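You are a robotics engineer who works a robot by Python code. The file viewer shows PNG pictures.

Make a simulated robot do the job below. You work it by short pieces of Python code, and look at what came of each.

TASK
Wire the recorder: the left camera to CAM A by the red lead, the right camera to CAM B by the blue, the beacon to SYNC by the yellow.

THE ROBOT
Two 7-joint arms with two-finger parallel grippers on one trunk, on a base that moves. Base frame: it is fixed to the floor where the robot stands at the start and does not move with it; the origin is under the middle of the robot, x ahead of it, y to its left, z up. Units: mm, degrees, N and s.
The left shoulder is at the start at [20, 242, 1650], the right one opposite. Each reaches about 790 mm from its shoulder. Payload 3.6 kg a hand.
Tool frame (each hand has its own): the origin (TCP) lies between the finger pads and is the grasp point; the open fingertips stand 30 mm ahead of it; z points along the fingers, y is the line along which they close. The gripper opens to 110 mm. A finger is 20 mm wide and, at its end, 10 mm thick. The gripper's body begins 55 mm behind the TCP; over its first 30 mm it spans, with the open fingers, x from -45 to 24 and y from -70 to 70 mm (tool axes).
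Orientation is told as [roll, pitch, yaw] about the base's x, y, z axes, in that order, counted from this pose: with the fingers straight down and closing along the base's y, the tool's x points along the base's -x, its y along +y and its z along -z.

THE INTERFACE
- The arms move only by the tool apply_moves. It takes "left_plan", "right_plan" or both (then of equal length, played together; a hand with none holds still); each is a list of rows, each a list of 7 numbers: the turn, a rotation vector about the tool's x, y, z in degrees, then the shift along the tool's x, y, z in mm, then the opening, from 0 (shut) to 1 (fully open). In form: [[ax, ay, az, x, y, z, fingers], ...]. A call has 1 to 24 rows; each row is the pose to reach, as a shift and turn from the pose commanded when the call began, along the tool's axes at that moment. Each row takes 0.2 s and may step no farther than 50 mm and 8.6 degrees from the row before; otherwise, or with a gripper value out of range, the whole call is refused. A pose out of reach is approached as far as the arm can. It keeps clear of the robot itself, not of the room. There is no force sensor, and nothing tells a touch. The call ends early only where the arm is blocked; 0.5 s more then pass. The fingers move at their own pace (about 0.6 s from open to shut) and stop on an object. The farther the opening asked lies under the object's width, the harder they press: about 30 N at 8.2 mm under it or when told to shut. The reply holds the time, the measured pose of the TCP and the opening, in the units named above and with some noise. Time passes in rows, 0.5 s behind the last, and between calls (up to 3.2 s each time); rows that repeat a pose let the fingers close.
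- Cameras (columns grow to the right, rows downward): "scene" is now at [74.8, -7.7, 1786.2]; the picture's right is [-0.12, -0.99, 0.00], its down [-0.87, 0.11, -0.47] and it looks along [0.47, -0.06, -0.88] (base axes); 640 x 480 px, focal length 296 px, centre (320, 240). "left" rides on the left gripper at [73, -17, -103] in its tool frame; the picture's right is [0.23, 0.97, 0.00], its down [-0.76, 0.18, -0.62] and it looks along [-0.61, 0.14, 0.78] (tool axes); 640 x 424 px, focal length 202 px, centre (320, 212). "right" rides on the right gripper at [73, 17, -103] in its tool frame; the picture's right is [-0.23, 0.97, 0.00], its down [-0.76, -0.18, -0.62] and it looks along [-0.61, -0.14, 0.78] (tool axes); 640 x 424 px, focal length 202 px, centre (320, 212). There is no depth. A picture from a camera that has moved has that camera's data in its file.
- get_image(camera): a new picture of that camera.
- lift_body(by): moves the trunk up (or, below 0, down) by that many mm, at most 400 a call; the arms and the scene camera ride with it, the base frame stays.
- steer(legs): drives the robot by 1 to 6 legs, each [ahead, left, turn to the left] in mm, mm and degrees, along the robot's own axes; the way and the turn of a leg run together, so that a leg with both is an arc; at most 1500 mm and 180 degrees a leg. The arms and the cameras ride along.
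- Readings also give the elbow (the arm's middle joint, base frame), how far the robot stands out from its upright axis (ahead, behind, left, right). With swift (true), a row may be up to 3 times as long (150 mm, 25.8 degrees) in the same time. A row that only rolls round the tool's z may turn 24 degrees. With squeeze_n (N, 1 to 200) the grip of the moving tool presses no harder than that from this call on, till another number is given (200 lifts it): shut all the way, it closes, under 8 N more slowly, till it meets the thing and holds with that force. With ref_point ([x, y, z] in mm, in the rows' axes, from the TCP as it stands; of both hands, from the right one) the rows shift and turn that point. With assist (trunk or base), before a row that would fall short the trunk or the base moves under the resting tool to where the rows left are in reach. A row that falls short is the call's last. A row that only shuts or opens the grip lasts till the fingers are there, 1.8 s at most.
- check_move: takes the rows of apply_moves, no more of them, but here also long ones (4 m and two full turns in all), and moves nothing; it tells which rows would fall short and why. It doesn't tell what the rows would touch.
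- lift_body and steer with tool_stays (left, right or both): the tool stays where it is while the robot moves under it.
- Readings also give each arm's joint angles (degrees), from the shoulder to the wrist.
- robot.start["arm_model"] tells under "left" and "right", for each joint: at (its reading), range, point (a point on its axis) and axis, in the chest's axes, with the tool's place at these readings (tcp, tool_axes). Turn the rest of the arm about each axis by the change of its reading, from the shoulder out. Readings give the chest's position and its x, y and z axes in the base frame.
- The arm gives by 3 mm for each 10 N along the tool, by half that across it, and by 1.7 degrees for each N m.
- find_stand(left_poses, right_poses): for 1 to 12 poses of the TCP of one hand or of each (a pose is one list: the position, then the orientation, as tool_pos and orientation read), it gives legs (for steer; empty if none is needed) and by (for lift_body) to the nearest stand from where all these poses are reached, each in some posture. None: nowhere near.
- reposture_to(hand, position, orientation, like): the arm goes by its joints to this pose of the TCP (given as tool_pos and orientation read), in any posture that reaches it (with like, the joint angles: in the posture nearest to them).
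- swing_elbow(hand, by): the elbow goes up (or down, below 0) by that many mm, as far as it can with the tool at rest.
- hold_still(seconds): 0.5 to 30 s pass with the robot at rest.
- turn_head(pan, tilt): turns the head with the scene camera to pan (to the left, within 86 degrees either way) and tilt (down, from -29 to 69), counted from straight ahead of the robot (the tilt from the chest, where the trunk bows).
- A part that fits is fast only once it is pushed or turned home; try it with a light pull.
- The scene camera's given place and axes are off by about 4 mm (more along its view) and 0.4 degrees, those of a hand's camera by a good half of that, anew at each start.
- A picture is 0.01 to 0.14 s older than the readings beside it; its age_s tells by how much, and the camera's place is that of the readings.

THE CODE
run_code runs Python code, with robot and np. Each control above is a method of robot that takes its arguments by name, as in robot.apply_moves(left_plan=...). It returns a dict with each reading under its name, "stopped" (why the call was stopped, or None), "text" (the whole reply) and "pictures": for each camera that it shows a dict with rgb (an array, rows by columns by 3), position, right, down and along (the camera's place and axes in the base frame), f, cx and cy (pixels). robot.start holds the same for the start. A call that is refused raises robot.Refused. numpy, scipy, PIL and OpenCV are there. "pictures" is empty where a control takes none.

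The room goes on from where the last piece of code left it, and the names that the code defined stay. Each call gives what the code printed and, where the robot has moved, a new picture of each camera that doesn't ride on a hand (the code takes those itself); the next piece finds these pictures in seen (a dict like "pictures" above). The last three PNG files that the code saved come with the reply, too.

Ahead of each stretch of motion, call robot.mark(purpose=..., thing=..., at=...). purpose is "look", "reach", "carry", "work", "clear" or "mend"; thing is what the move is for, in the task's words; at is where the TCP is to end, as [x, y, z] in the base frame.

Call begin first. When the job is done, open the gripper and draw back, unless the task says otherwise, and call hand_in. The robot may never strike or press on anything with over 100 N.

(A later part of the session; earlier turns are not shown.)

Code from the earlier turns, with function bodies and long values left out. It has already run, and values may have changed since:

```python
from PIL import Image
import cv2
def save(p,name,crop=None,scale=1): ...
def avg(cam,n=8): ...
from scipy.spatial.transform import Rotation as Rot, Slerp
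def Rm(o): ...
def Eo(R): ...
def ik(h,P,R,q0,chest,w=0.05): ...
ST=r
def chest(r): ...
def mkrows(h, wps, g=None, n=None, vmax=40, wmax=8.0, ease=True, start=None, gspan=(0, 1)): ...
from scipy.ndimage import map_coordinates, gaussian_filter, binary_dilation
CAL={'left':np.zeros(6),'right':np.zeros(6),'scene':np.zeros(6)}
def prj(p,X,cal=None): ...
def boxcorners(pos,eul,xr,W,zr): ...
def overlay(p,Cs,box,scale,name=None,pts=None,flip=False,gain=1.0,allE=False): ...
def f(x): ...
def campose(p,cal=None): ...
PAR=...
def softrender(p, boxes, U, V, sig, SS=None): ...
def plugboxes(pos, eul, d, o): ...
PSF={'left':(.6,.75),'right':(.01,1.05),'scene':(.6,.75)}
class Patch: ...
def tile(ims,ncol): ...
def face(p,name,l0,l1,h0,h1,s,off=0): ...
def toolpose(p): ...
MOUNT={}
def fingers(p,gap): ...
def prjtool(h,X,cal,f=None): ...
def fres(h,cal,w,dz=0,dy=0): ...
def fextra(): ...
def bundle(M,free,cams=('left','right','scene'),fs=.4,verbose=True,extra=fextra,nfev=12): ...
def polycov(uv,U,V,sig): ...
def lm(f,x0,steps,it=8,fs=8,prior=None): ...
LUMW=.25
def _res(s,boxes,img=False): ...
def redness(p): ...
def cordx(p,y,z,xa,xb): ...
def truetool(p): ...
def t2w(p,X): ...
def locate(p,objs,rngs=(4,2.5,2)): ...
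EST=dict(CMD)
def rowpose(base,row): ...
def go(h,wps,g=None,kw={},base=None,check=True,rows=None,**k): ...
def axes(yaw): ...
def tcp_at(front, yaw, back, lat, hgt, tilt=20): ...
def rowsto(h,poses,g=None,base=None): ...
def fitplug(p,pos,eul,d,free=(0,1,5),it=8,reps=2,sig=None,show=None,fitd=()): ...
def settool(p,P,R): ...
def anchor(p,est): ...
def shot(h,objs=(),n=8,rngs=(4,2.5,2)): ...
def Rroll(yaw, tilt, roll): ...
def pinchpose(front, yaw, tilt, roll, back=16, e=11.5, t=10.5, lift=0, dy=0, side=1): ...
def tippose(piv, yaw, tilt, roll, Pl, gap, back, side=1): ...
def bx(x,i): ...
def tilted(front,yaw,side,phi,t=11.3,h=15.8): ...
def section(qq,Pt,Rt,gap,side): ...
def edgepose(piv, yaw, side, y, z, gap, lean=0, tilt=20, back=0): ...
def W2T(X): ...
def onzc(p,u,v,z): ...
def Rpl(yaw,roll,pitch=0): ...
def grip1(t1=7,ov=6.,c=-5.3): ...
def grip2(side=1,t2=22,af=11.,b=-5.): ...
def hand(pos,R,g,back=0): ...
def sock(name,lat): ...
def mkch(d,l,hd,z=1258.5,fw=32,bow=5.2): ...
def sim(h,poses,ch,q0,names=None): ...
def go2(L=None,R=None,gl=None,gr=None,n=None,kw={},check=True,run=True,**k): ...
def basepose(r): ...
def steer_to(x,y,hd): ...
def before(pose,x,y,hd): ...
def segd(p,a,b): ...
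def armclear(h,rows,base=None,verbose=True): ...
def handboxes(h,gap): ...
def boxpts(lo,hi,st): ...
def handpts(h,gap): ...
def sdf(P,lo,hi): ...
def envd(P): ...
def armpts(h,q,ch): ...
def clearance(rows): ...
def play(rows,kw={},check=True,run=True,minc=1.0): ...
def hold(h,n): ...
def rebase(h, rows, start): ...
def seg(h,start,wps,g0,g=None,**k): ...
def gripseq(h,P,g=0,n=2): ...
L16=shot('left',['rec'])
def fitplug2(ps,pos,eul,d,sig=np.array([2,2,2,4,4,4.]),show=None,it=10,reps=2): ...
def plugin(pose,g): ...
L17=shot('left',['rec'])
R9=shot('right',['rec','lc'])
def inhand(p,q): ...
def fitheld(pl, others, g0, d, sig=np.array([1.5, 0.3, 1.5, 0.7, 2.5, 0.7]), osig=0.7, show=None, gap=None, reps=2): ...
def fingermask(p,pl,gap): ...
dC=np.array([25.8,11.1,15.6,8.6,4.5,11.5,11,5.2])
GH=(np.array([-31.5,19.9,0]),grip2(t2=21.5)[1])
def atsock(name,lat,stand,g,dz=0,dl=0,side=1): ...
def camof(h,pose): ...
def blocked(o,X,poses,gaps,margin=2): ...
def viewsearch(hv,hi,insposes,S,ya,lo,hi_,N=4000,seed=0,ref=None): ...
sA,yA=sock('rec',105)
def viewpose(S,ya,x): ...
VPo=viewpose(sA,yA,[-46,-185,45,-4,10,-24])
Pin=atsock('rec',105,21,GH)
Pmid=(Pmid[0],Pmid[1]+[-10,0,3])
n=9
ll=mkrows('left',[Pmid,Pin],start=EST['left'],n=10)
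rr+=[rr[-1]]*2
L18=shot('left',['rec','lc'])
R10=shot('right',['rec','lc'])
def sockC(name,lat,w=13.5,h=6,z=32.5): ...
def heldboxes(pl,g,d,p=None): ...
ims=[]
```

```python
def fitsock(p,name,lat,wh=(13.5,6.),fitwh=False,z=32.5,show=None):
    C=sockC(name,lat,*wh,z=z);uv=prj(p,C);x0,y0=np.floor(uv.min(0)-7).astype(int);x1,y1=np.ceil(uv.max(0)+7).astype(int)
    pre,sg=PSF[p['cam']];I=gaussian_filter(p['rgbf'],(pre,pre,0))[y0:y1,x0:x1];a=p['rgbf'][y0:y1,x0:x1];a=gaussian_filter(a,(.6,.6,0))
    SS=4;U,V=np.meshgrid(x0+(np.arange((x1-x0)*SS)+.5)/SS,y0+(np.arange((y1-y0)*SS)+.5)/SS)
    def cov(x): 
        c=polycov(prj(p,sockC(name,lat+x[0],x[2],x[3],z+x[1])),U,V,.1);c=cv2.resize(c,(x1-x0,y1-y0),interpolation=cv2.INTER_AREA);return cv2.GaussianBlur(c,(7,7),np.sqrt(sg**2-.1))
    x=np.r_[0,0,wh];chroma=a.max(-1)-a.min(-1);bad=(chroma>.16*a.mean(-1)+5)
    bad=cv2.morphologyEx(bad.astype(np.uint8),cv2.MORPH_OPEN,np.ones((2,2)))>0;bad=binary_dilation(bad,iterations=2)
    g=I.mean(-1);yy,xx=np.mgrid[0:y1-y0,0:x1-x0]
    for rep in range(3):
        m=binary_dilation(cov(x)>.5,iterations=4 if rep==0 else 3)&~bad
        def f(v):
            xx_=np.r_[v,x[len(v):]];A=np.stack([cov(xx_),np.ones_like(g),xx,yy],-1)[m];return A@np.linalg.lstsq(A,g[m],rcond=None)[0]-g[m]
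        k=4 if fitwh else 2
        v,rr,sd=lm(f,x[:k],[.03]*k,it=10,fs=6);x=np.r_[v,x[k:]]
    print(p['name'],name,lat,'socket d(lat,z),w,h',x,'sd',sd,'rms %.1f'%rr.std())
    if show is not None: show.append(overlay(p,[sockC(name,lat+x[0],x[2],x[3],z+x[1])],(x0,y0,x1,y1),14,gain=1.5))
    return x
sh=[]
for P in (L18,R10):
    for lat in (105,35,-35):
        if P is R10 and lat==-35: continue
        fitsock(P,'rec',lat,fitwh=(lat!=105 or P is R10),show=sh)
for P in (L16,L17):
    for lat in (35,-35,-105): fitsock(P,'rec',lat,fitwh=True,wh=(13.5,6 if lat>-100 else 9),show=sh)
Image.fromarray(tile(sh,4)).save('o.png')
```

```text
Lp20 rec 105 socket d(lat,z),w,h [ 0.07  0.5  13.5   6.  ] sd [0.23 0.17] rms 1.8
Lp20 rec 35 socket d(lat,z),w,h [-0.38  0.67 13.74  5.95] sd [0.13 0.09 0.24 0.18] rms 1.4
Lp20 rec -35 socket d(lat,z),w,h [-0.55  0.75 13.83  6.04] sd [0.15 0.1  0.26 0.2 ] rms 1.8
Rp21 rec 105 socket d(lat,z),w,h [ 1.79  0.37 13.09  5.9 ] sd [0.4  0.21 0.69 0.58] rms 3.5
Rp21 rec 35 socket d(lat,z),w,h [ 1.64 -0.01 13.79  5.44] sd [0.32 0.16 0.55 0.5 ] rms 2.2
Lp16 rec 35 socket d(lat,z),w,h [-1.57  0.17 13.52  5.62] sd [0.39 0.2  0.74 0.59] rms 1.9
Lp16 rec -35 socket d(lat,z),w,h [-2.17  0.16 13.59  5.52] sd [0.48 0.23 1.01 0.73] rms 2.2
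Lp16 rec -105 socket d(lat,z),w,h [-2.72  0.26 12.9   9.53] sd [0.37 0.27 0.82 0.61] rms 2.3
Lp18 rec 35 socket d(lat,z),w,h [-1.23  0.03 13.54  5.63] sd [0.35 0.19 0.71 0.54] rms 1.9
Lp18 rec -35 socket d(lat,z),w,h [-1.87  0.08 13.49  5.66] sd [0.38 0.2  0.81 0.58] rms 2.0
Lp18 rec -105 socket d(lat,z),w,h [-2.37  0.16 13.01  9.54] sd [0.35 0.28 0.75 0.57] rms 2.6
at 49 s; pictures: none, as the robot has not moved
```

```python
FOFF=1.5;SZ=34.0
def sock(name,lat):
    q=PAR[name];a,l=axes(q[2]);return np.r_[q[:2],PAR['zt'][0]+SZ]+l*lat-a*FOFF,q[2]
def sockC(name,lat,w=13.7,h=5.9,z=32.5):
    c,y=sock(name,lat);a,l=axes(y);c=c+[0,0,z-32.5]
    return np.array([c+l*s*w/2+[0,0,t*h/2] for s,t in((-1,-1),(1,-1),(1,1),(-1,1))])
def snap(p,name,lats,wh=(13.7,5.9),show=None):
    # shift the camera across its line of sight so that the socket(s) match
    ds=[]
    for lat in lats:
        x=fitsock(p,name,lat,wh=wh,show=show);ds.append(axes(PAR[name][2])[1]*x[0]+[0,0,x[1]])
    d=np.mean(ds,0);o,R=campose(p);v=sock(name,lats[0])[0]-o;v/=np.linalg.norm(v);d=d-v*(d@v)
    p['position']=p['position']-d
def fitrel(pl,pv,g0,d,show=None,sig=np.array([3,1,3,.6,2.,.6])):
    Pt,Rt=truetool(pl);Rp0=Rt@g0[1].T;Pp0=Pt-Rp0@g0[0];yv=Rt[:,1];F=np.stack([Rp0[:,0],yv,np.cross(Rp0[:,0],yv)],1);ps=[pl,pv]
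    def pose(x): return Pp0+F@x[:3],Rot.from_rotvec(F@x[3:6],degrees=True).as_matrix()@Rp0
    def B(x,i):
        P,R=pose(x);return plugboxes(P,Rot.from_matrix(R).as_euler('xyz',degrees=True),d,campose(ps[i])[0])
    x=np.zeros(6)
    for rep in range(3):
        PT=[Patch(p,B(x,i),SS=3,margin=3,extra=fingermask(p,pl,0)) for i,p in enumerate(ps)]
        x,rr,sd=lm(lambda x:np.concatenate([pt.res(B(x,i)) for i,pt in enumerate(PT)]),x,[.05]*3+[.2]*3,it=10,fs=5,prior=lambda x:x/sig)
    print('rel',x,'sd',sd,'rms %.2f'%rr.std())
    if show is not None:
        for i,pt in enumerate(PT): show.append(overlay(pt.p,B(x,i),pt.box,14,gain=1.6))
    P,R=pose(x);return R.T@(Pt-P),R.T@Rt
def report(pose,g,name,lat,tipL=8.6):
    R=pose[1]@g[1].T;P=pose[0]-R@g[0];s,y=sock(name,lat);a,l=axes(y);F=np.stack([a,l,[0,0,1]],1)
    e=Rot.from_matrix(F.T@R).as_euler('xyz',degrees=True)
    print('body front (along,left,up)',F.T@(P-s),'tip',F.T@(P+R[:,0]*tipL-s),'roll,pitch,yaw',e);return F.T@(P-s)
sA,yA=sock('rec',105)
sh=[];snap(L18,'rec',[105,35],show=sh);snap(R10,'rec',[105],show=sh)
gA=fitrel(L18,R10,GH,dC,show=sh);print(gA[0],Eo(Rpl(0,90)@gA[1]));report(truetool(L18),gA,'rec',105)
Image.fromarray(tile(sh[-2:],2)).save('o.png')
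```

```text
Lp20 rec 105 socket d(lat,z),w,h [-0.24 -0.14 13.7   5.9 ] sd [0.22 0.17] rms 1.8
Lp20 rec 35 socket d(lat,z),w,h [ 0.13  0.   13.7   5.9 ] sd [0.14 0.08] rms 1.4
Rp21 rec 105 socket d(lat,z),w,h [-0.32  0.31 13.7   5.9 ] sd [0.43 0.21] rms 3.8
rel [-2.05  0.08  0.38 -0.13  1.35 -0.07] sd [0.17 0.2  0.16 0.55 0.33 0.36] rms 4.55
[-29.9   18.82   0.16] [  0.14 -22.85   0.02]
body front (along,left,up) [-20.22  -0.27   0.74] tip [-11.62  -0.26   0.5 ] roll,pitch,yaw [90.06  1.6   0.06]
at 49 s; pictures: o.png
```

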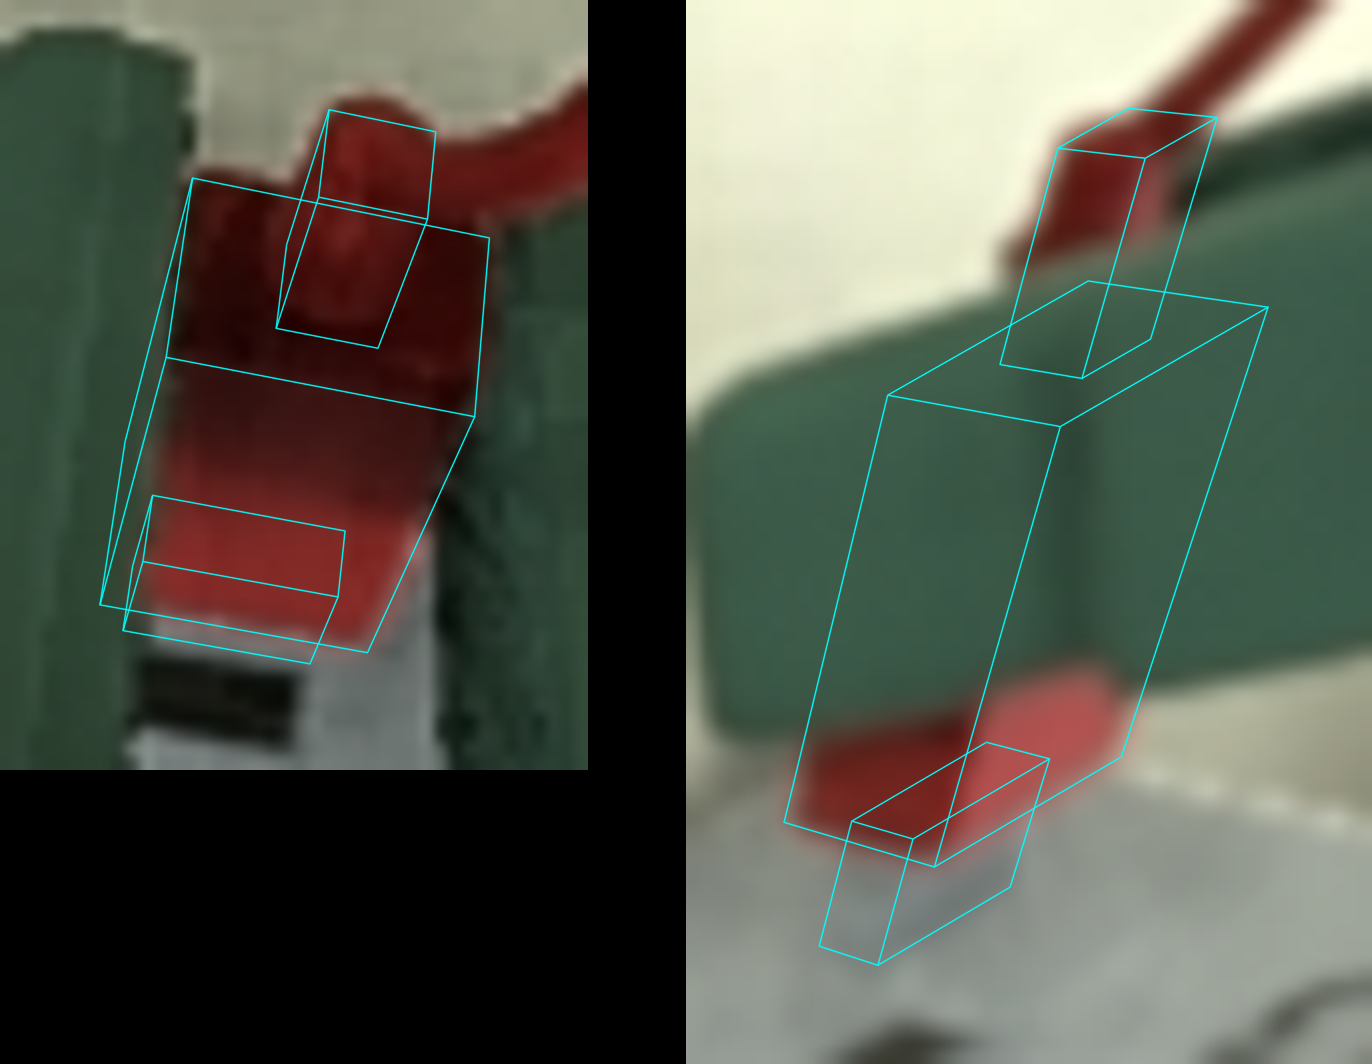

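```python
gA=(gA[0]+[0,-.05,0],grip2(t2=22.2)[1])
EST['left']=truetool(L18)
P1=atsock('rec',105,11,gA)
robot.mark(purpose='carry',thing='red lead to CAM A',at=[float(v) for v in P1[0]])
r=play({'left':mkrows('left',[P1],start=EST['left'],n=3,ease=False)})
def look(name,lat,g,d,lats=None,hi='left',hv='right',objs=None,wh=(13.7,5.9),ref=None):
    pl=shot(hi,objs or [name]);pv=avg(hv,8);pv['cam']=hv;pv['name']='v';
    for k in('position','Rg','jit'): pv[k]=ref[k].copy()
    return pl,pv
L19,R11=look('rec',105,gA,dC,ref=R10)
sh=[];snap(L19,'rec',[35]);snap(R11,'rec',[35]);fitsock(R11,'rec',105);fitsock(R10,'rec',35);fitsock(L19,'rec',-35)
report(truetool(L19),gA,'rec',105)
g=fitrel(L19,R11,gA,dC,show=sh);report(truetool(L19),g,'rec',105)
def both(pl,pv,g,name,lat,d,wh=(13.7,5.9),fn='o.png',draw=True):
    ims=[]
    for P in (pl,pv):
        c=prj(P,sock(name,lat)[0]).astype(int);bb=(c[0]-26,c[1]-36,c[0]+34,c[1]+16)
        ims.append(np.vstack([overlay(P,[],bb,12,gain=1.6),overlay(P,heldboxes(pl,g,d,P)+[sockC(name,lat,*wh)],bb,12,gain=1.6)]))
    Image.fromarray(np.hstack(ims)).save(fn)
both(L19,R11,g,'rec',105,dC)
```

```text
clear {'l:table': 25.5, 'l:rec': 21.8} {'left': array([  38.,  -14.,  -55.,   69.,   34., -103.,   87.])}
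t 50.3 left [599.9, 54.2, 855.8] [0.0, -22.3, 12.5] gap 15.8 q [37.9, -13.9, -54.8, 68.9, 33.4, -103.4, 86.6] elb [308.2, 226.3, 1015.7] chest [156.7, 39.0, 1257.8] stopped None
Lp22 tool [599.87  57.17 856.28] [  0.15 -22.02  12.56] | est [601.06  54.99 856.66] [  0.  -22.2  12.7] | given [600.38  53.26 856.09] [  0.   -22.34  12.48] | pts 95
Lp22 rec 35 socket d(lat,z),w,h [ 3.27  0.5  13.7   5.9 ] sd [0.13 0.08] rms 1.5
v rec 35 socket d(lat,z),w,h [ 0.59 -0.47 13.7   5.9 ] sd [0.3  0.18] rms 2.5
v rec 105 socket d(lat,z),w,h [-0.59  0.7  13.5   6.  ] sd [0.46 0.3 ] rms 3.7
Rp21 rec 35 socket d(lat,z),w,h [ 0.48 -0.37 13.5   6.  ] sd [0.28 0.18] rms 2.8
Lp22 rec -35 socket d(lat,z),w,h [-0.3  -0.08 13.5   6.  ] sd [0.16 0.1 ] rms 2.1
body front (along,left,up) [-12.78  -0.49  -0.4 ] tip [-4.18 -0.5  -0.42] roll,pitch,yaw [90.14  0.18 -0.09]
rel [ 1.56  0.22 -1.56 -0.07  0.54  0.13] sd [0.19 0.23 0.19 0.56 0.38 0.39] rms 4.64
body front (along,left,up) [-11.23  -0.27  -1.96] tip [-2.63 -0.26 -2.06] roll,pitch,yaw [90.07  0.72  0.04]
at 50 s; pictures: scene, o.png
```

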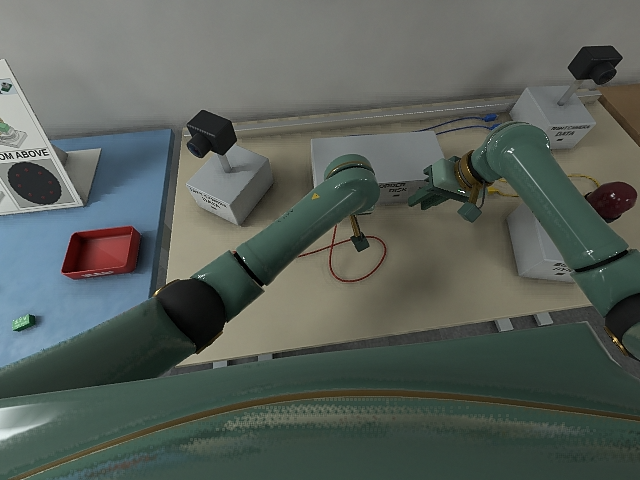

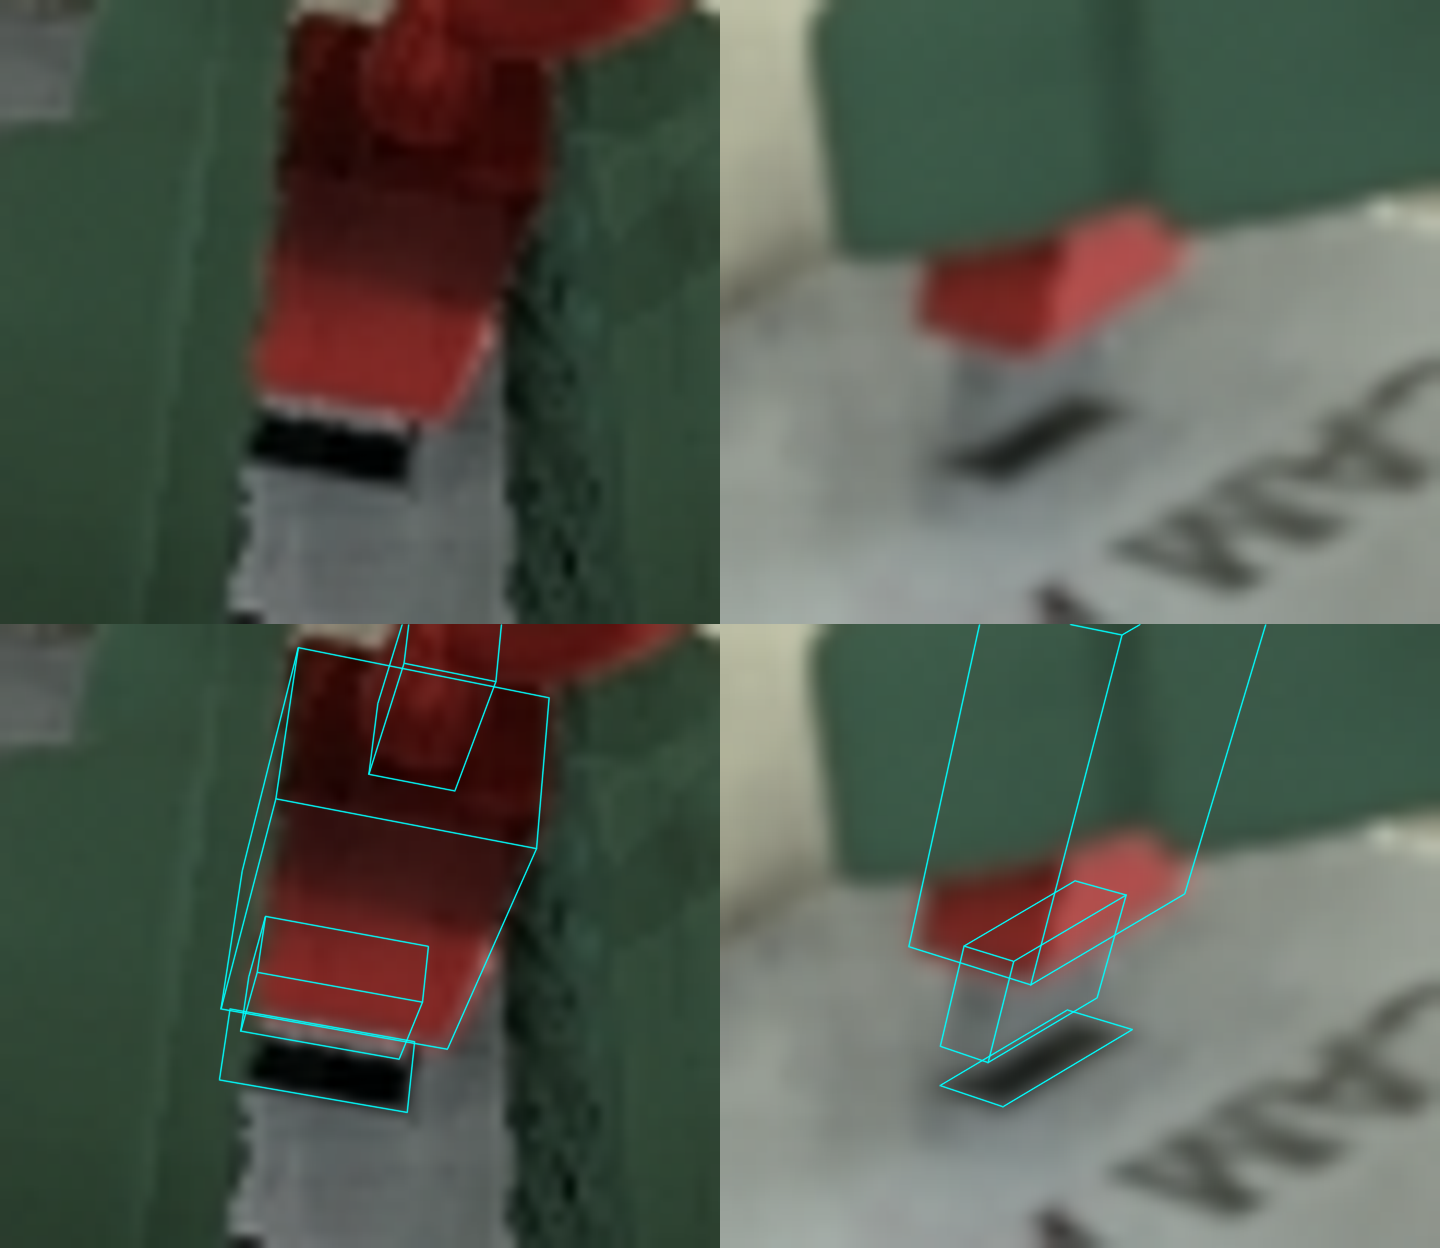

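```python
def fitjoint(pl,pv,g0,d,name,lat,wh=(13.7,5.9),show=None,sig=np.array([3,1,3,.6,1.2,.6]),osig=(.15,.3),fitL=False):
    Pt,Rt=truetool(pl);Rp0=Rt@g0[1].T;Pp0=Pt-Rp0@g0[0];yv=Rt[:,1];F=np.stack([Rp0[:,0],yv,np.cross(Rp0[:,0],yv)],1);ps=[pl,pv] if pv else [pl]
    s,y=sock(name,lat);a,l=axes(y);SB=boxcorners(s,[0,0,y],(0,.02),wh[0],(-wh[1]/2,wh[1]/2))
    def pose(x): return Pp0+F@x[:3],Rot.from_rotvec(F@x[3:6],degrees=True).as_matrix()@Rp0
    def B(x,i):
        P,R=pose(x);o,Rc=campose(ps[i]);dd=d.copy();dd[3]=min(d[3]+x[10],max(.3,(s-P)@a))
        return [C+Rc[:,:2]@x[6+2*i:8+2*i] for C in plugboxes(P,Rot.from_matrix(R).as_euler('xyz',degrees=True),dd,o)+[SB]]
    x=np.zeros(11);sg=np.r_[sig,[osig[0]]*2,[osig[1]]*2,.5 if fitL else .01]
    global LUMW
    old=LUMW;LUMW=.7
    for rep in range(3):
        PT=[Patch(p,B(x,i),SS=3,margin=3,extra=fingermask(p,pl,0)) for i,p in enumerate(ps)]
        x,rr,sd=lm(lambda x:np.concatenate([pt.res(B(x,i)) for i,pt in enumerate(PT)]),x,[.05]*3+[.2]*3+[.05]*5,it=8,fs=5,prior=lambda x:x/sg)
    LUMW=old
    print('joint',x,'sd',sd[:6],'rms %.2f'%rr.std())
    if show is not None:
        for i,pt in enumerate(PT): show.append(overlay(pt.p,B(x,i),pt.box,14,gain=1.6))
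    P,R=pose(x);return R.T@(Pt-P),R.T@Rt
for k in('position','Rg','jit'): R11[k]=R10[k].copy()
sh=[]
g=fitrel(L19,R11,gA,dC);report(truetool(L19),g,'rec',105)
g=fitjoint(L18,R10,gA,dC,'rec',105,show=sh,fitL=True);report(truetool(L18),g,'rec',105)
g=fitjoint(L19,R11,gA,dC,'rec',105,show=sh,fitL=True);report(truetool(L19),g,'rec',105)
Image.fromarray(tile(sh,4)).save('o.png')
```

```text
rel [ 0.97  0.13 -1.34 -0.04  0.38  0.06] sd [0.19 0.22 0.19 0.56 0.38 0.39] rms 4.68
body front (along,left,up) [-11.82  -0.35  -1.74] tip [-3.22 -0.36 -1.82] roll,pitch,yaw [90.1   0.56 -0.03]
joint [-0.32 -0.3  -0.87 -0.59  0.9  -0.45 -0.01 -0.11  0.35  0.02  0.12] sd [0.17 0.19 0.17 0.48 0.24 0.28] rms 7.55
body front (along,left,up) [-20.33  -0.49   0.26] tip [-11.73  -0.54  -0.02] roll,pitch,yaw [89.59  1.85 -0.32]
joint [ 1.03  0.22 -1.58 -0.28  0.22  0.16  0.   -0.09  0.21 -0.06  0.48] sd [0.19 0.19 0.19 0.5  0.26 0.28] rms 7.04
body front (along,left,up) [-11.75  -0.26  -1.98] tip [-3.15 -0.25 -2.04] roll,pitch,yaw [89.86  0.4   0.07]
at 50 s; pictures: none, as the robot has not moved
```

```python
def nudge(h,yaw,steps,g=None):
    a,l=axes(yaw);P0,R0_=EST[h]
    return rowsto(h,[(P0+a*s[0]+l*s[1]+[0,0,s[2]],Eo(R0_)) for s in steps],g=g)
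robot.mark(purpose='work',thing='red lead into CAM A',at=[float(v) for v in atsock('rec',105,0,gA)[0]])
r=play({'left':nudge('left',yA,[(.5,.3,1.7),(2,.3,1.7),(4.3,.3,1.7),(6.8,.3,1.7)])})
def look(name,lat,ref,hi='left',hv='right',snaplat=None):
    pl=shot(hi);pv=avg(hv,8);pv['cam']=hv;pv['name']='v'
    for k in('position','Rg','jit'): pv[k]=ref[k].copy()
    if snaplat is not None: snap(pl,name,[snaplat]);snap(pl,name,[snaplat])
    return pl,pv
EST['left']=(truetool(L19)[0]+(EST['left'][0]-P1[0]),EST['left'][1])
L20,R12=look('rec',105,R10,snaplat=35)
g=fitrel(L20,R12,gA,dC);report(truetool(L20),g,'rec',105)
both(L20,R12,g,'rec',105,dC)
```

```text
clear {'l:table': 27.2, 'l:rec': 15.0} {'left': array([  39.,  -14.,  -54.,   67.,   34., -103.,   86.])}
t 51.4 left [604.7, 56.3, 857.6] [0.1, -21.9, 12.5] gap 15.8 q [38.8, -14.1, -54.1, 67.8, 34.0, -103.0, 85.6] elb [311.9, 227.7, 1019.5] chest [155.8, 38.1, 1257.9] stopped None
Lp23 tool [606.06  55.92 858.06] [  0.   -22.08  12.48] | est [606.06  55.92 858.06] [  0.  -22.2  12.7] | given [605.28  56.01 856.44] [ -0.   -22.    12.33] | pts 0
Lp23 rec 35 socket d(lat,z),w,h [-0.02  1.7  13.7   5.9 ] sd [0.12 0.08] rms 1.3
Lp23 rec 35 socket d(lat,z),w,h [ 0.    0.01 13.7   5.9 ] sd [0.12 0.08] rms 1.3
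rel [-0.63 -0.12  0.02 -0.05  1.17  0.13] sd [0.22 0.23 0.23 0.56 0.44 0.41] rms 4.47
body front (along,left,up) [-7.26 -0.14  0.05] tip [ 1.34 -0.15 -0.15] roll,pitch,yaw [89.95  1.29 -0.09]
at 51 s; pictures: scene, o.png
```

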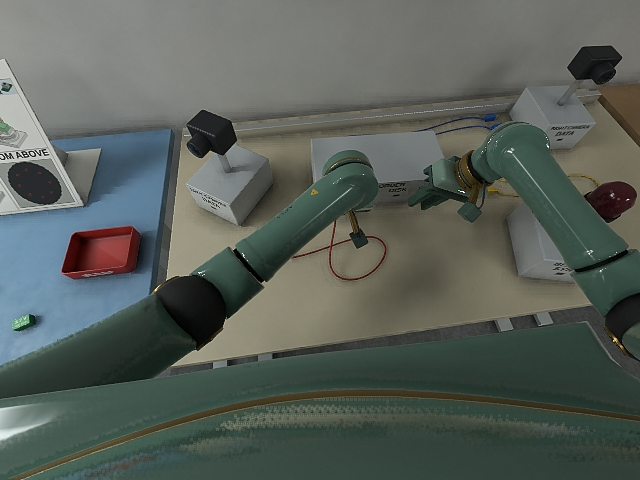

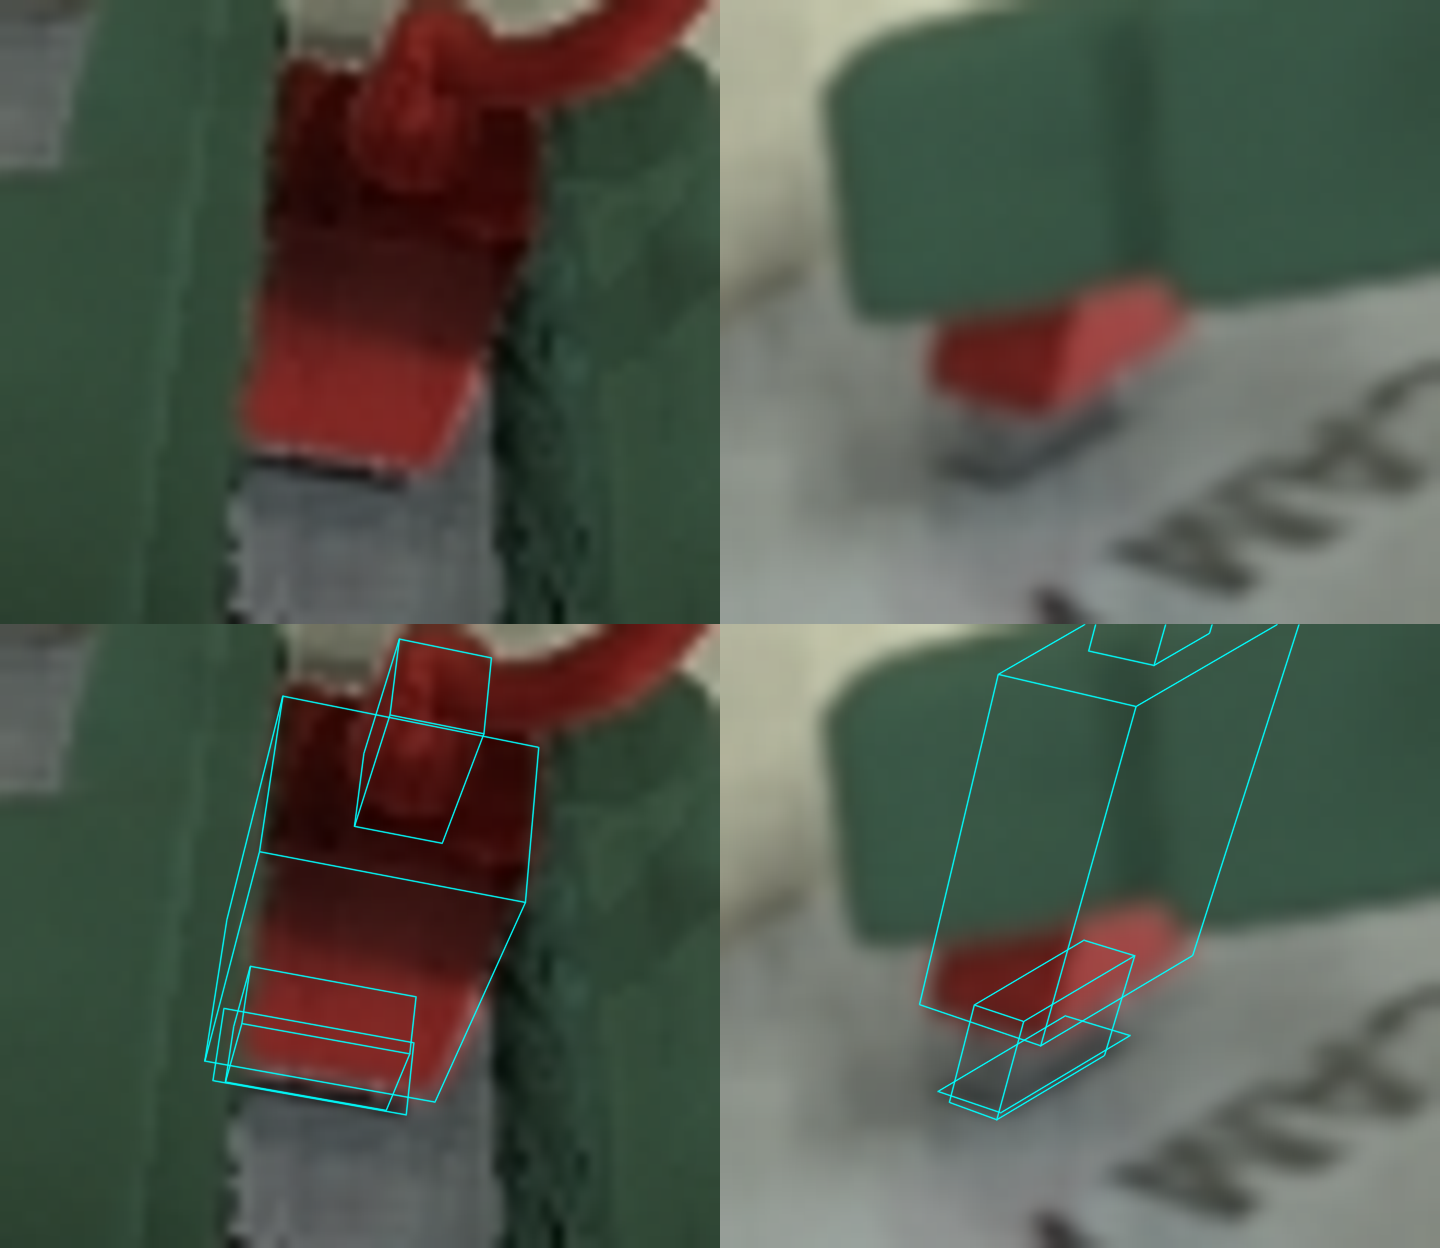

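```python
def prof(p,name,lat,ls,zs):
    s,y=sock(name,lat);a,l=axes(y);out=[]
    for z in zs:
        uv=prj(p,s+np.outer(ls,l)+[0,0,z]);out.append([map_coordinates(p['rgbf'][...,k],[uv[:,1]-.5,uv[:,0]-.5],order=1).mean() for k in range(3)])
    return np.array(out)
zs=np.arange(-5,7,.5)
A1=prof(L18,'rec',105,np.linspace(-3,4,15),zs);A2=prof(L19,'rec',105,np.linspace(-3,4,15),zs);A3=prof(L20,'rec',105,np.linspace(-3,4,15),zs)
for z,a1,a2,a3 in zip(zs,A1,A2,A3): print(z,np.round(a1),np.round(a2),np.round(a3))
ims=[face(P,'rec',90,120,22,46,20,off=-FOFF) for P in (L19,L20,R11,R12)]
Image.fromarray(tile(ims,2)).save('o.png')
for P in (L19,L20,R11,R12):
    o=campose(P)[0]-sA;a,l=axes(yA);print(o@a,o@l,o[2])
```

```text
-5.0 [75. 65. 64.] [80. 26. 24.] [76. 24. 22.]
-4.5 [71. 67. 66.] [77. 27. 25.] [77. 24. 22.]
-4.0 [65. 66. 64.] [75. 29. 28.] [78. 24. 22.]
-3.5 [54. 57. 55.] [73. 36. 34.] [79. 24. 22.]
-3.0 [39. 43. 40.] [74. 47. 45.] [80. 25. 22.]
-2.5 [25. 27. 25.] [73. 56. 55.] [81. 25. 23.]
-2.0 [15. 17. 14.] [65. 56. 55.] [81. 25. 23.]
-1.5 [13. 14. 11.] [50. 47. 46.] [81. 25. 23.]
-1.0 [12. 14. 10.] [28. 28. 28.] [80. 25. 23.]
-0.5 [14. 14. 11.] [10. 12. 11.] [78. 26. 24.]
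0.0 [14. 15. 12.] [4. 6. 5.] [76. 29. 27.]
0.5 [13. 14. 11.] [3. 4. 4.] [73. 34. 32.]
1.0 [12. 13. 10.] [2. 4. 4.] [69. 39. 38.]
1.5 [12. 13. 10.] [2. 4. 3.] [58. 39. 38.]
2.0 [16. 18. 15.] [5. 7. 7.] [39. 28. 28.]
2.5 [29. 32. 30.] [13. 16. 16.] [26. 23. 23.]
3.0 [48. 51. 49.] [30. 33. 33.] [31. 31. 32.]
3.5 [63. 67. 66.] [45. 48. 49.] [40. 42. 43.]
4.0 [71. 76. 75.] [52. 56. 56.] [44. 48. 49.]
4.5 [73. 79. 77.] [54. 58. 59.] [46. 50. 51.]
5.0 [72. 78. 77.] [55. 59. 60.] [46. 50. 51.]
5.5 [71. 77. 75.] [55. 60. 60.] [46. 50. 51.]
6.0 [70. 76. 74.] [56. 61. 61.] [46. 50. 51.]
6.5 [69. 75. 74.] [57. 62. 62.] [48. 52. 52.]
-153.2047761831305 -15.424692208905045 85.15085007358061
-147.1830295233312 -14.432465951866536 85.45503425019342
-135.94594027498167 -193.59581889409537 131.22264257394318
-135.94594027498167 -193.59581889409537 131.22264257394318
at 51 s; pictures: o.png
```

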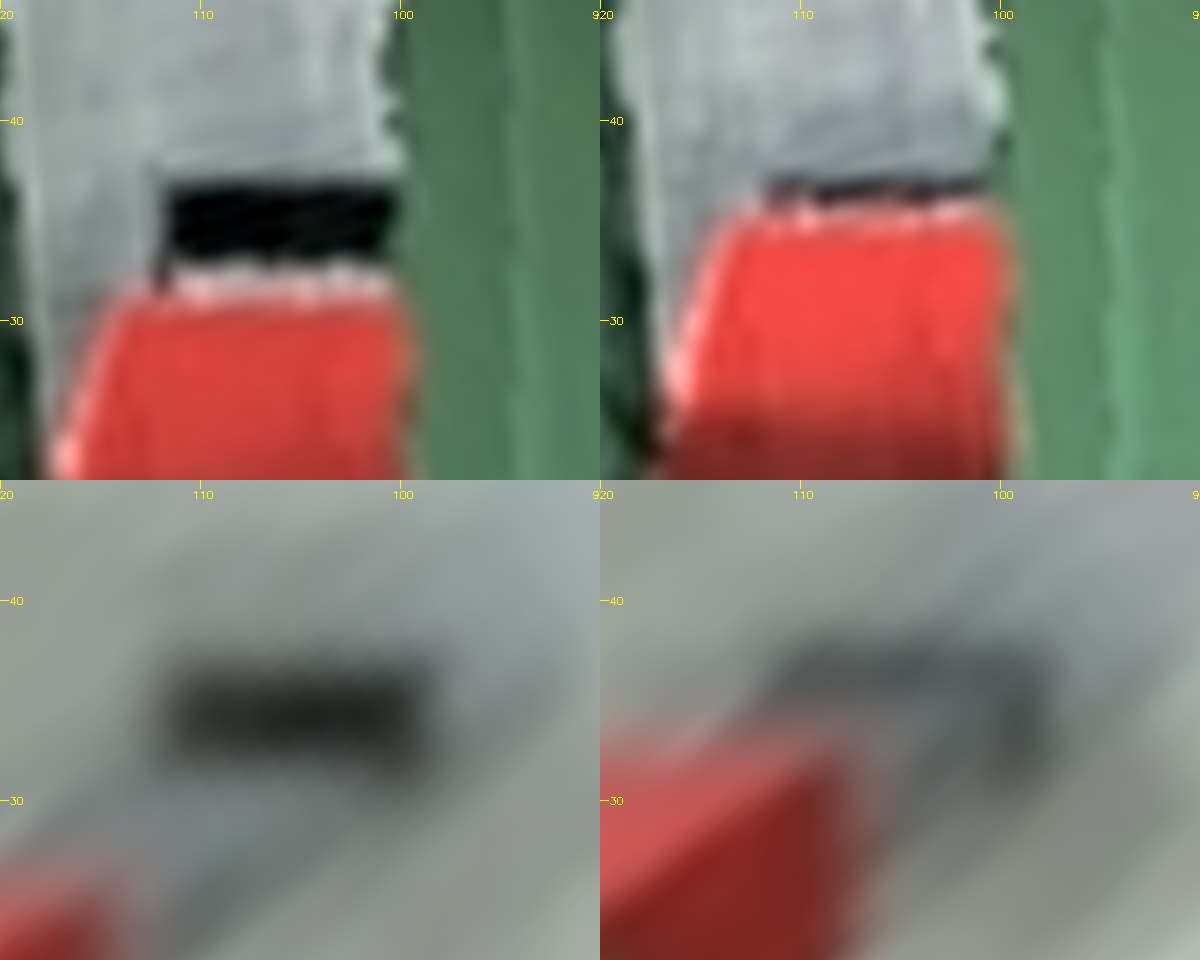

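```python
fitsock(R12,'rec',35)
r=play({'left':nudge('left',yA,[(1.3,0,.2),(2.7,0,.2),(4,0,0)])})
L21,R13=look('rec',105,R10,snaplat=35);fitsock(R13,'rec',35)
g=fitrel(L21,R13,gA,dC);report(truetool(L21),g,'rec',105)
both(L21,R13,g,'rec',105,dC)
```

```text
v rec 35 socket d(lat,z),w,h [ 0.29 -0.25 13.5   6.  ] sd [0.33 0.2 ] rms 2.6
clear {'l:table': 26.9, 'l:rec': 12.7} {'left': array([  40.,  -14.,  -54.,   66.,   34., -102.,   85.])}
t 52.2 left [605.6, 55.4, 857.0] [0.0, -21.9, 12.4] gap 15.8 q [39.1, -14.2, -54.0, 67.1, 34.0, -102.5, 85.3] elb [310.0, 225.8, 1022.9] chest [155.5, 36.8, 1258.8] stopped None
Lp24 tool [609.96  56.8  858.06] [ -0.03 -22.06  12.54] | est [609.96  56.8  858.06] [  0.  -22.2  12.7] | given [607.11  55.98 858.07] [ -0.05 -21.97  12.42] | pts 0
Lp24 rec 35 socket d(lat,z),w,h [ 1.03  2.94 13.7   5.9 ] sd [0.13 0.08] rms 2.2
Lp24 rec 35 socket d(lat,z),w,h [ 0.01  0.03 13.7   5.9 ] sd [0.13 0.08] rms 1.8
v rec 35 socket d(lat,z),w,h [-0.12 -0.08 13.5   6.  ] sd [0.3 0.2] rms 2.7
rel [-2.01 -0.19  0.93 -0.04  1.48  0.27] sd [0.22 0.22 0.24 0.56 0.44 0.4 ] rms 4.36
body front (along,left,up) [-5.42 -0.94  0.17] tip [ 3.17 -0.93 -0.07] roll,pitch,yaw [89.93  1.62  0.09]
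at 52 s; pictures: scene, o.png
```

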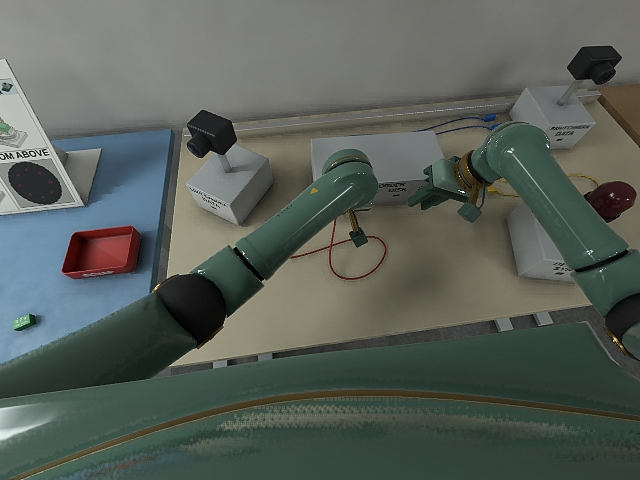

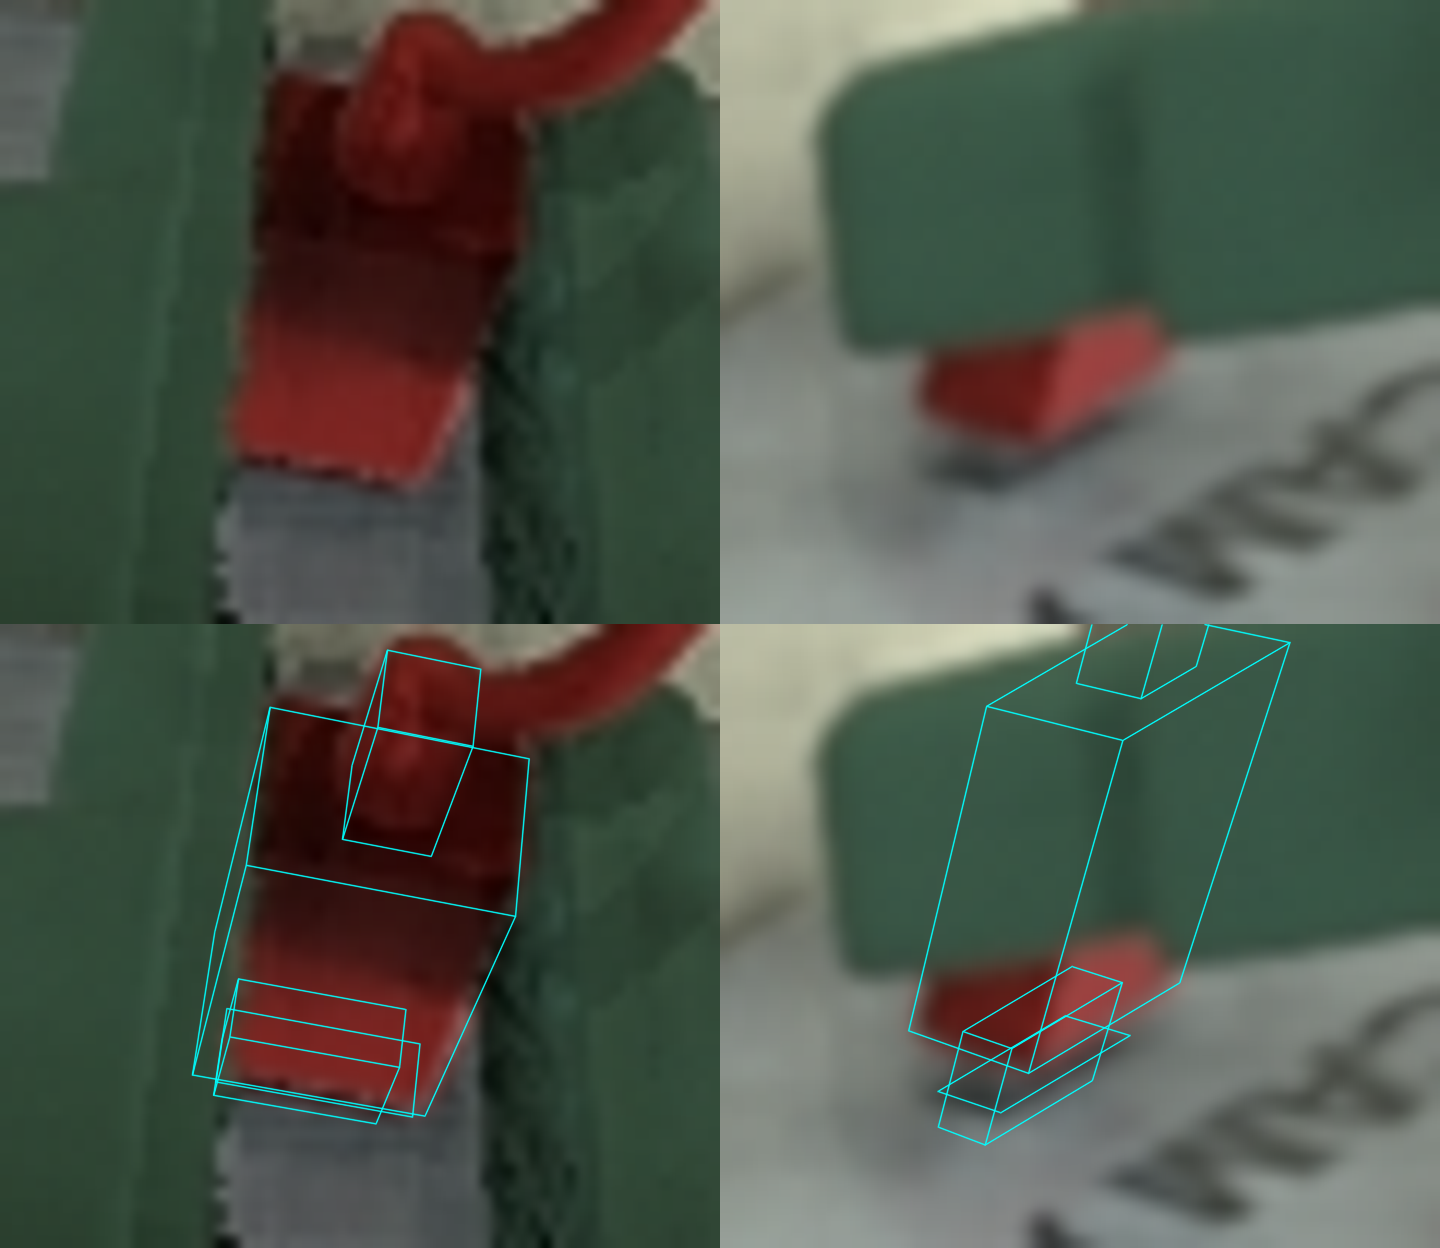

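```python
r=play({'left':nudge('left',yA,[(1.3,.6,0),(2.7,.9,0),(4,1.0,0)])})
L22,R14=look('rec',105,R10,snaplat=35);fitsock(R14,'rec',35)
g=fitrel(L22,R14,gA,dC,sig=np.array([5,1,3,.6,2.,.6]));report(truetool(L22),g,'rec',105)
both(L22,R14,g,'rec',105,dC)
```

```text
clear {'l:table': 26.9, 'l:rec': 8.7} {'left': array([  40.,  -14.,  -54.,   65.,   34., -101.,   85.])}
t 53.1 left [610.0, 57.1, 859.0] [-0.1, -21.7, 12.5] gap 15.8 q [39.8, -14.3, -53.8, 66.2, 34.3, -101.9, 84.6] elb [317.1, 224.9, 1018.3] chest [155.9, 36.7, 1258.8] stopped None
Lp25 tool [613.64  58.66 858.06] [ -0.09 -21.96  12.44] | est [613.64  58.66 858.06] [  0.  -22.2  12.7] | given [611.17  57.67 858.42] [ -0.16 -21.8   12.27] | pts 0
Lp25 rec 35 socket d(lat,z),w,h [ 1.88  2.7  13.7   5.9 ] sd [0.13 0.08] rms 2.2
Lp25 rec 35 socket d(lat,z),w,h [ 0.03  0.03 13.7   5.9 ] sd [0.12 0.08] rms 1.7
v rec 35 socket d(lat,z),w,h [ 0.14 -0.24 13.5   6.  ] sd [0.3  0.19] rms 2.5
rel [-2.04 -0.26  0.74 -0.06  1.28  0.14] sd [0.24 0.23 0.24 0.56 0.43 0.4 ] rms 4.30
body front (along,left,up) [-1.64 -0.87  0.29] tip [ 6.96 -0.9   0.06] roll,pitch,yaw [89.85  1.52 -0.16]
at 53 s; pictures: scene, o.png
```

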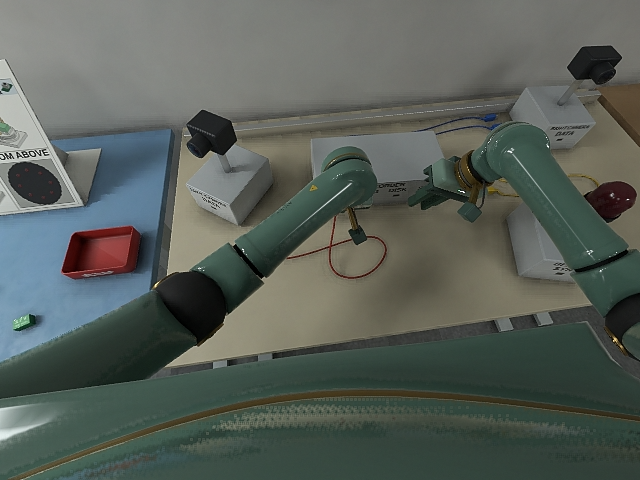

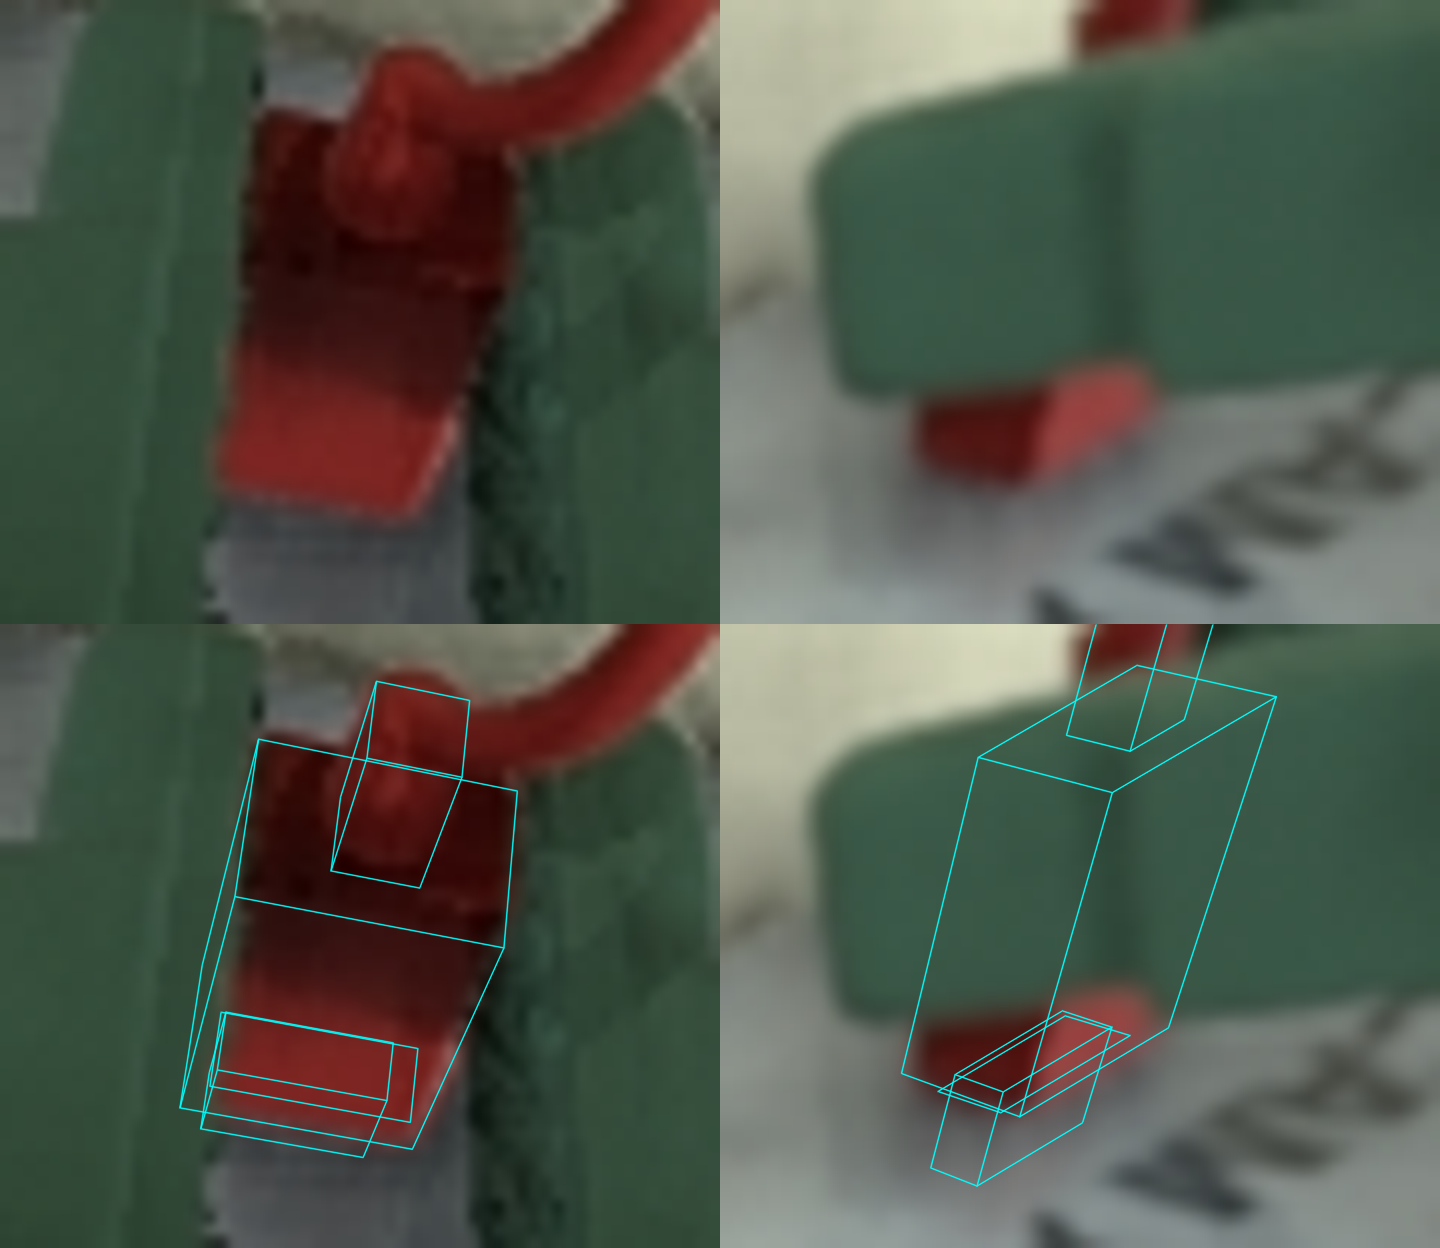

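```python
r=play({'left':nudge('left',yA,[(1.5,.3,0),(3,.5,0),(4.5,.6,0)])})
L23,R15=look('rec',105,R10,snaplat=35);fitsock(R15,'rec',35)
g=fitrel(L23,R15,gA,dC,sig=np.array([5,1,3,.6,2.,.6]));report(truetool(L23),g,'rec',105)
both(L23,R15,g,'rec',105,dC)
```

```text
clear {'l:table': 26.9, 'l:rec': 4.2} {'left': array([  41.,  -14.,  -54.,   64.,   34., -100.,   84.])}
t 53.9 left [609.5, 57.7, 858.0] [-0.1, -21.3, 12.3] gap 15.8 q [40.2, -14.7, -53.4, 65.2, 34.7, -101.8, 84.3] elb [320.6, 227.0, 1024.8] chest [152.9, 37.3, 1257.5] stopped None
Lp26 tool [617.9   60.23 858.06] [ -0.03 -21.71  12.5 ] | est [617.9   60.23 858.06] [  0.  -22.2  12.7] | given [611.87  57.11 858.6 ] [ -0.06 -21.39  12.37] | pts 0
Lp26 rec 35 socket d(lat,z),w,h [ 1.58 -0.34 13.7   5.9 ] sd [0.49 0.29] rms 10.3
Lp26 rec 35 socket d(lat,z),w,h [-0.32  0.05 13.7   5.9 ] sd [0.46 0.29] rms 9.9
v rec 35 socket d(lat,z),w,h [-0.67  0.04 13.5   6.  ] sd [0.3  0.19] rms 2.6
rel [-8.34 -1.05  3.97  0.05  4.14  0.01] sd [0.29 0.23 0.27 0.56 0.54 0.4 ] rms 4.30
body front (along,left,up) [-2.1  -0.89  5.63] tip [ 6.47 -0.93  4.93] roll,pitch,yaw [90.02  4.63 -0.21]
at 54 s; pictures: scene, o.png
```

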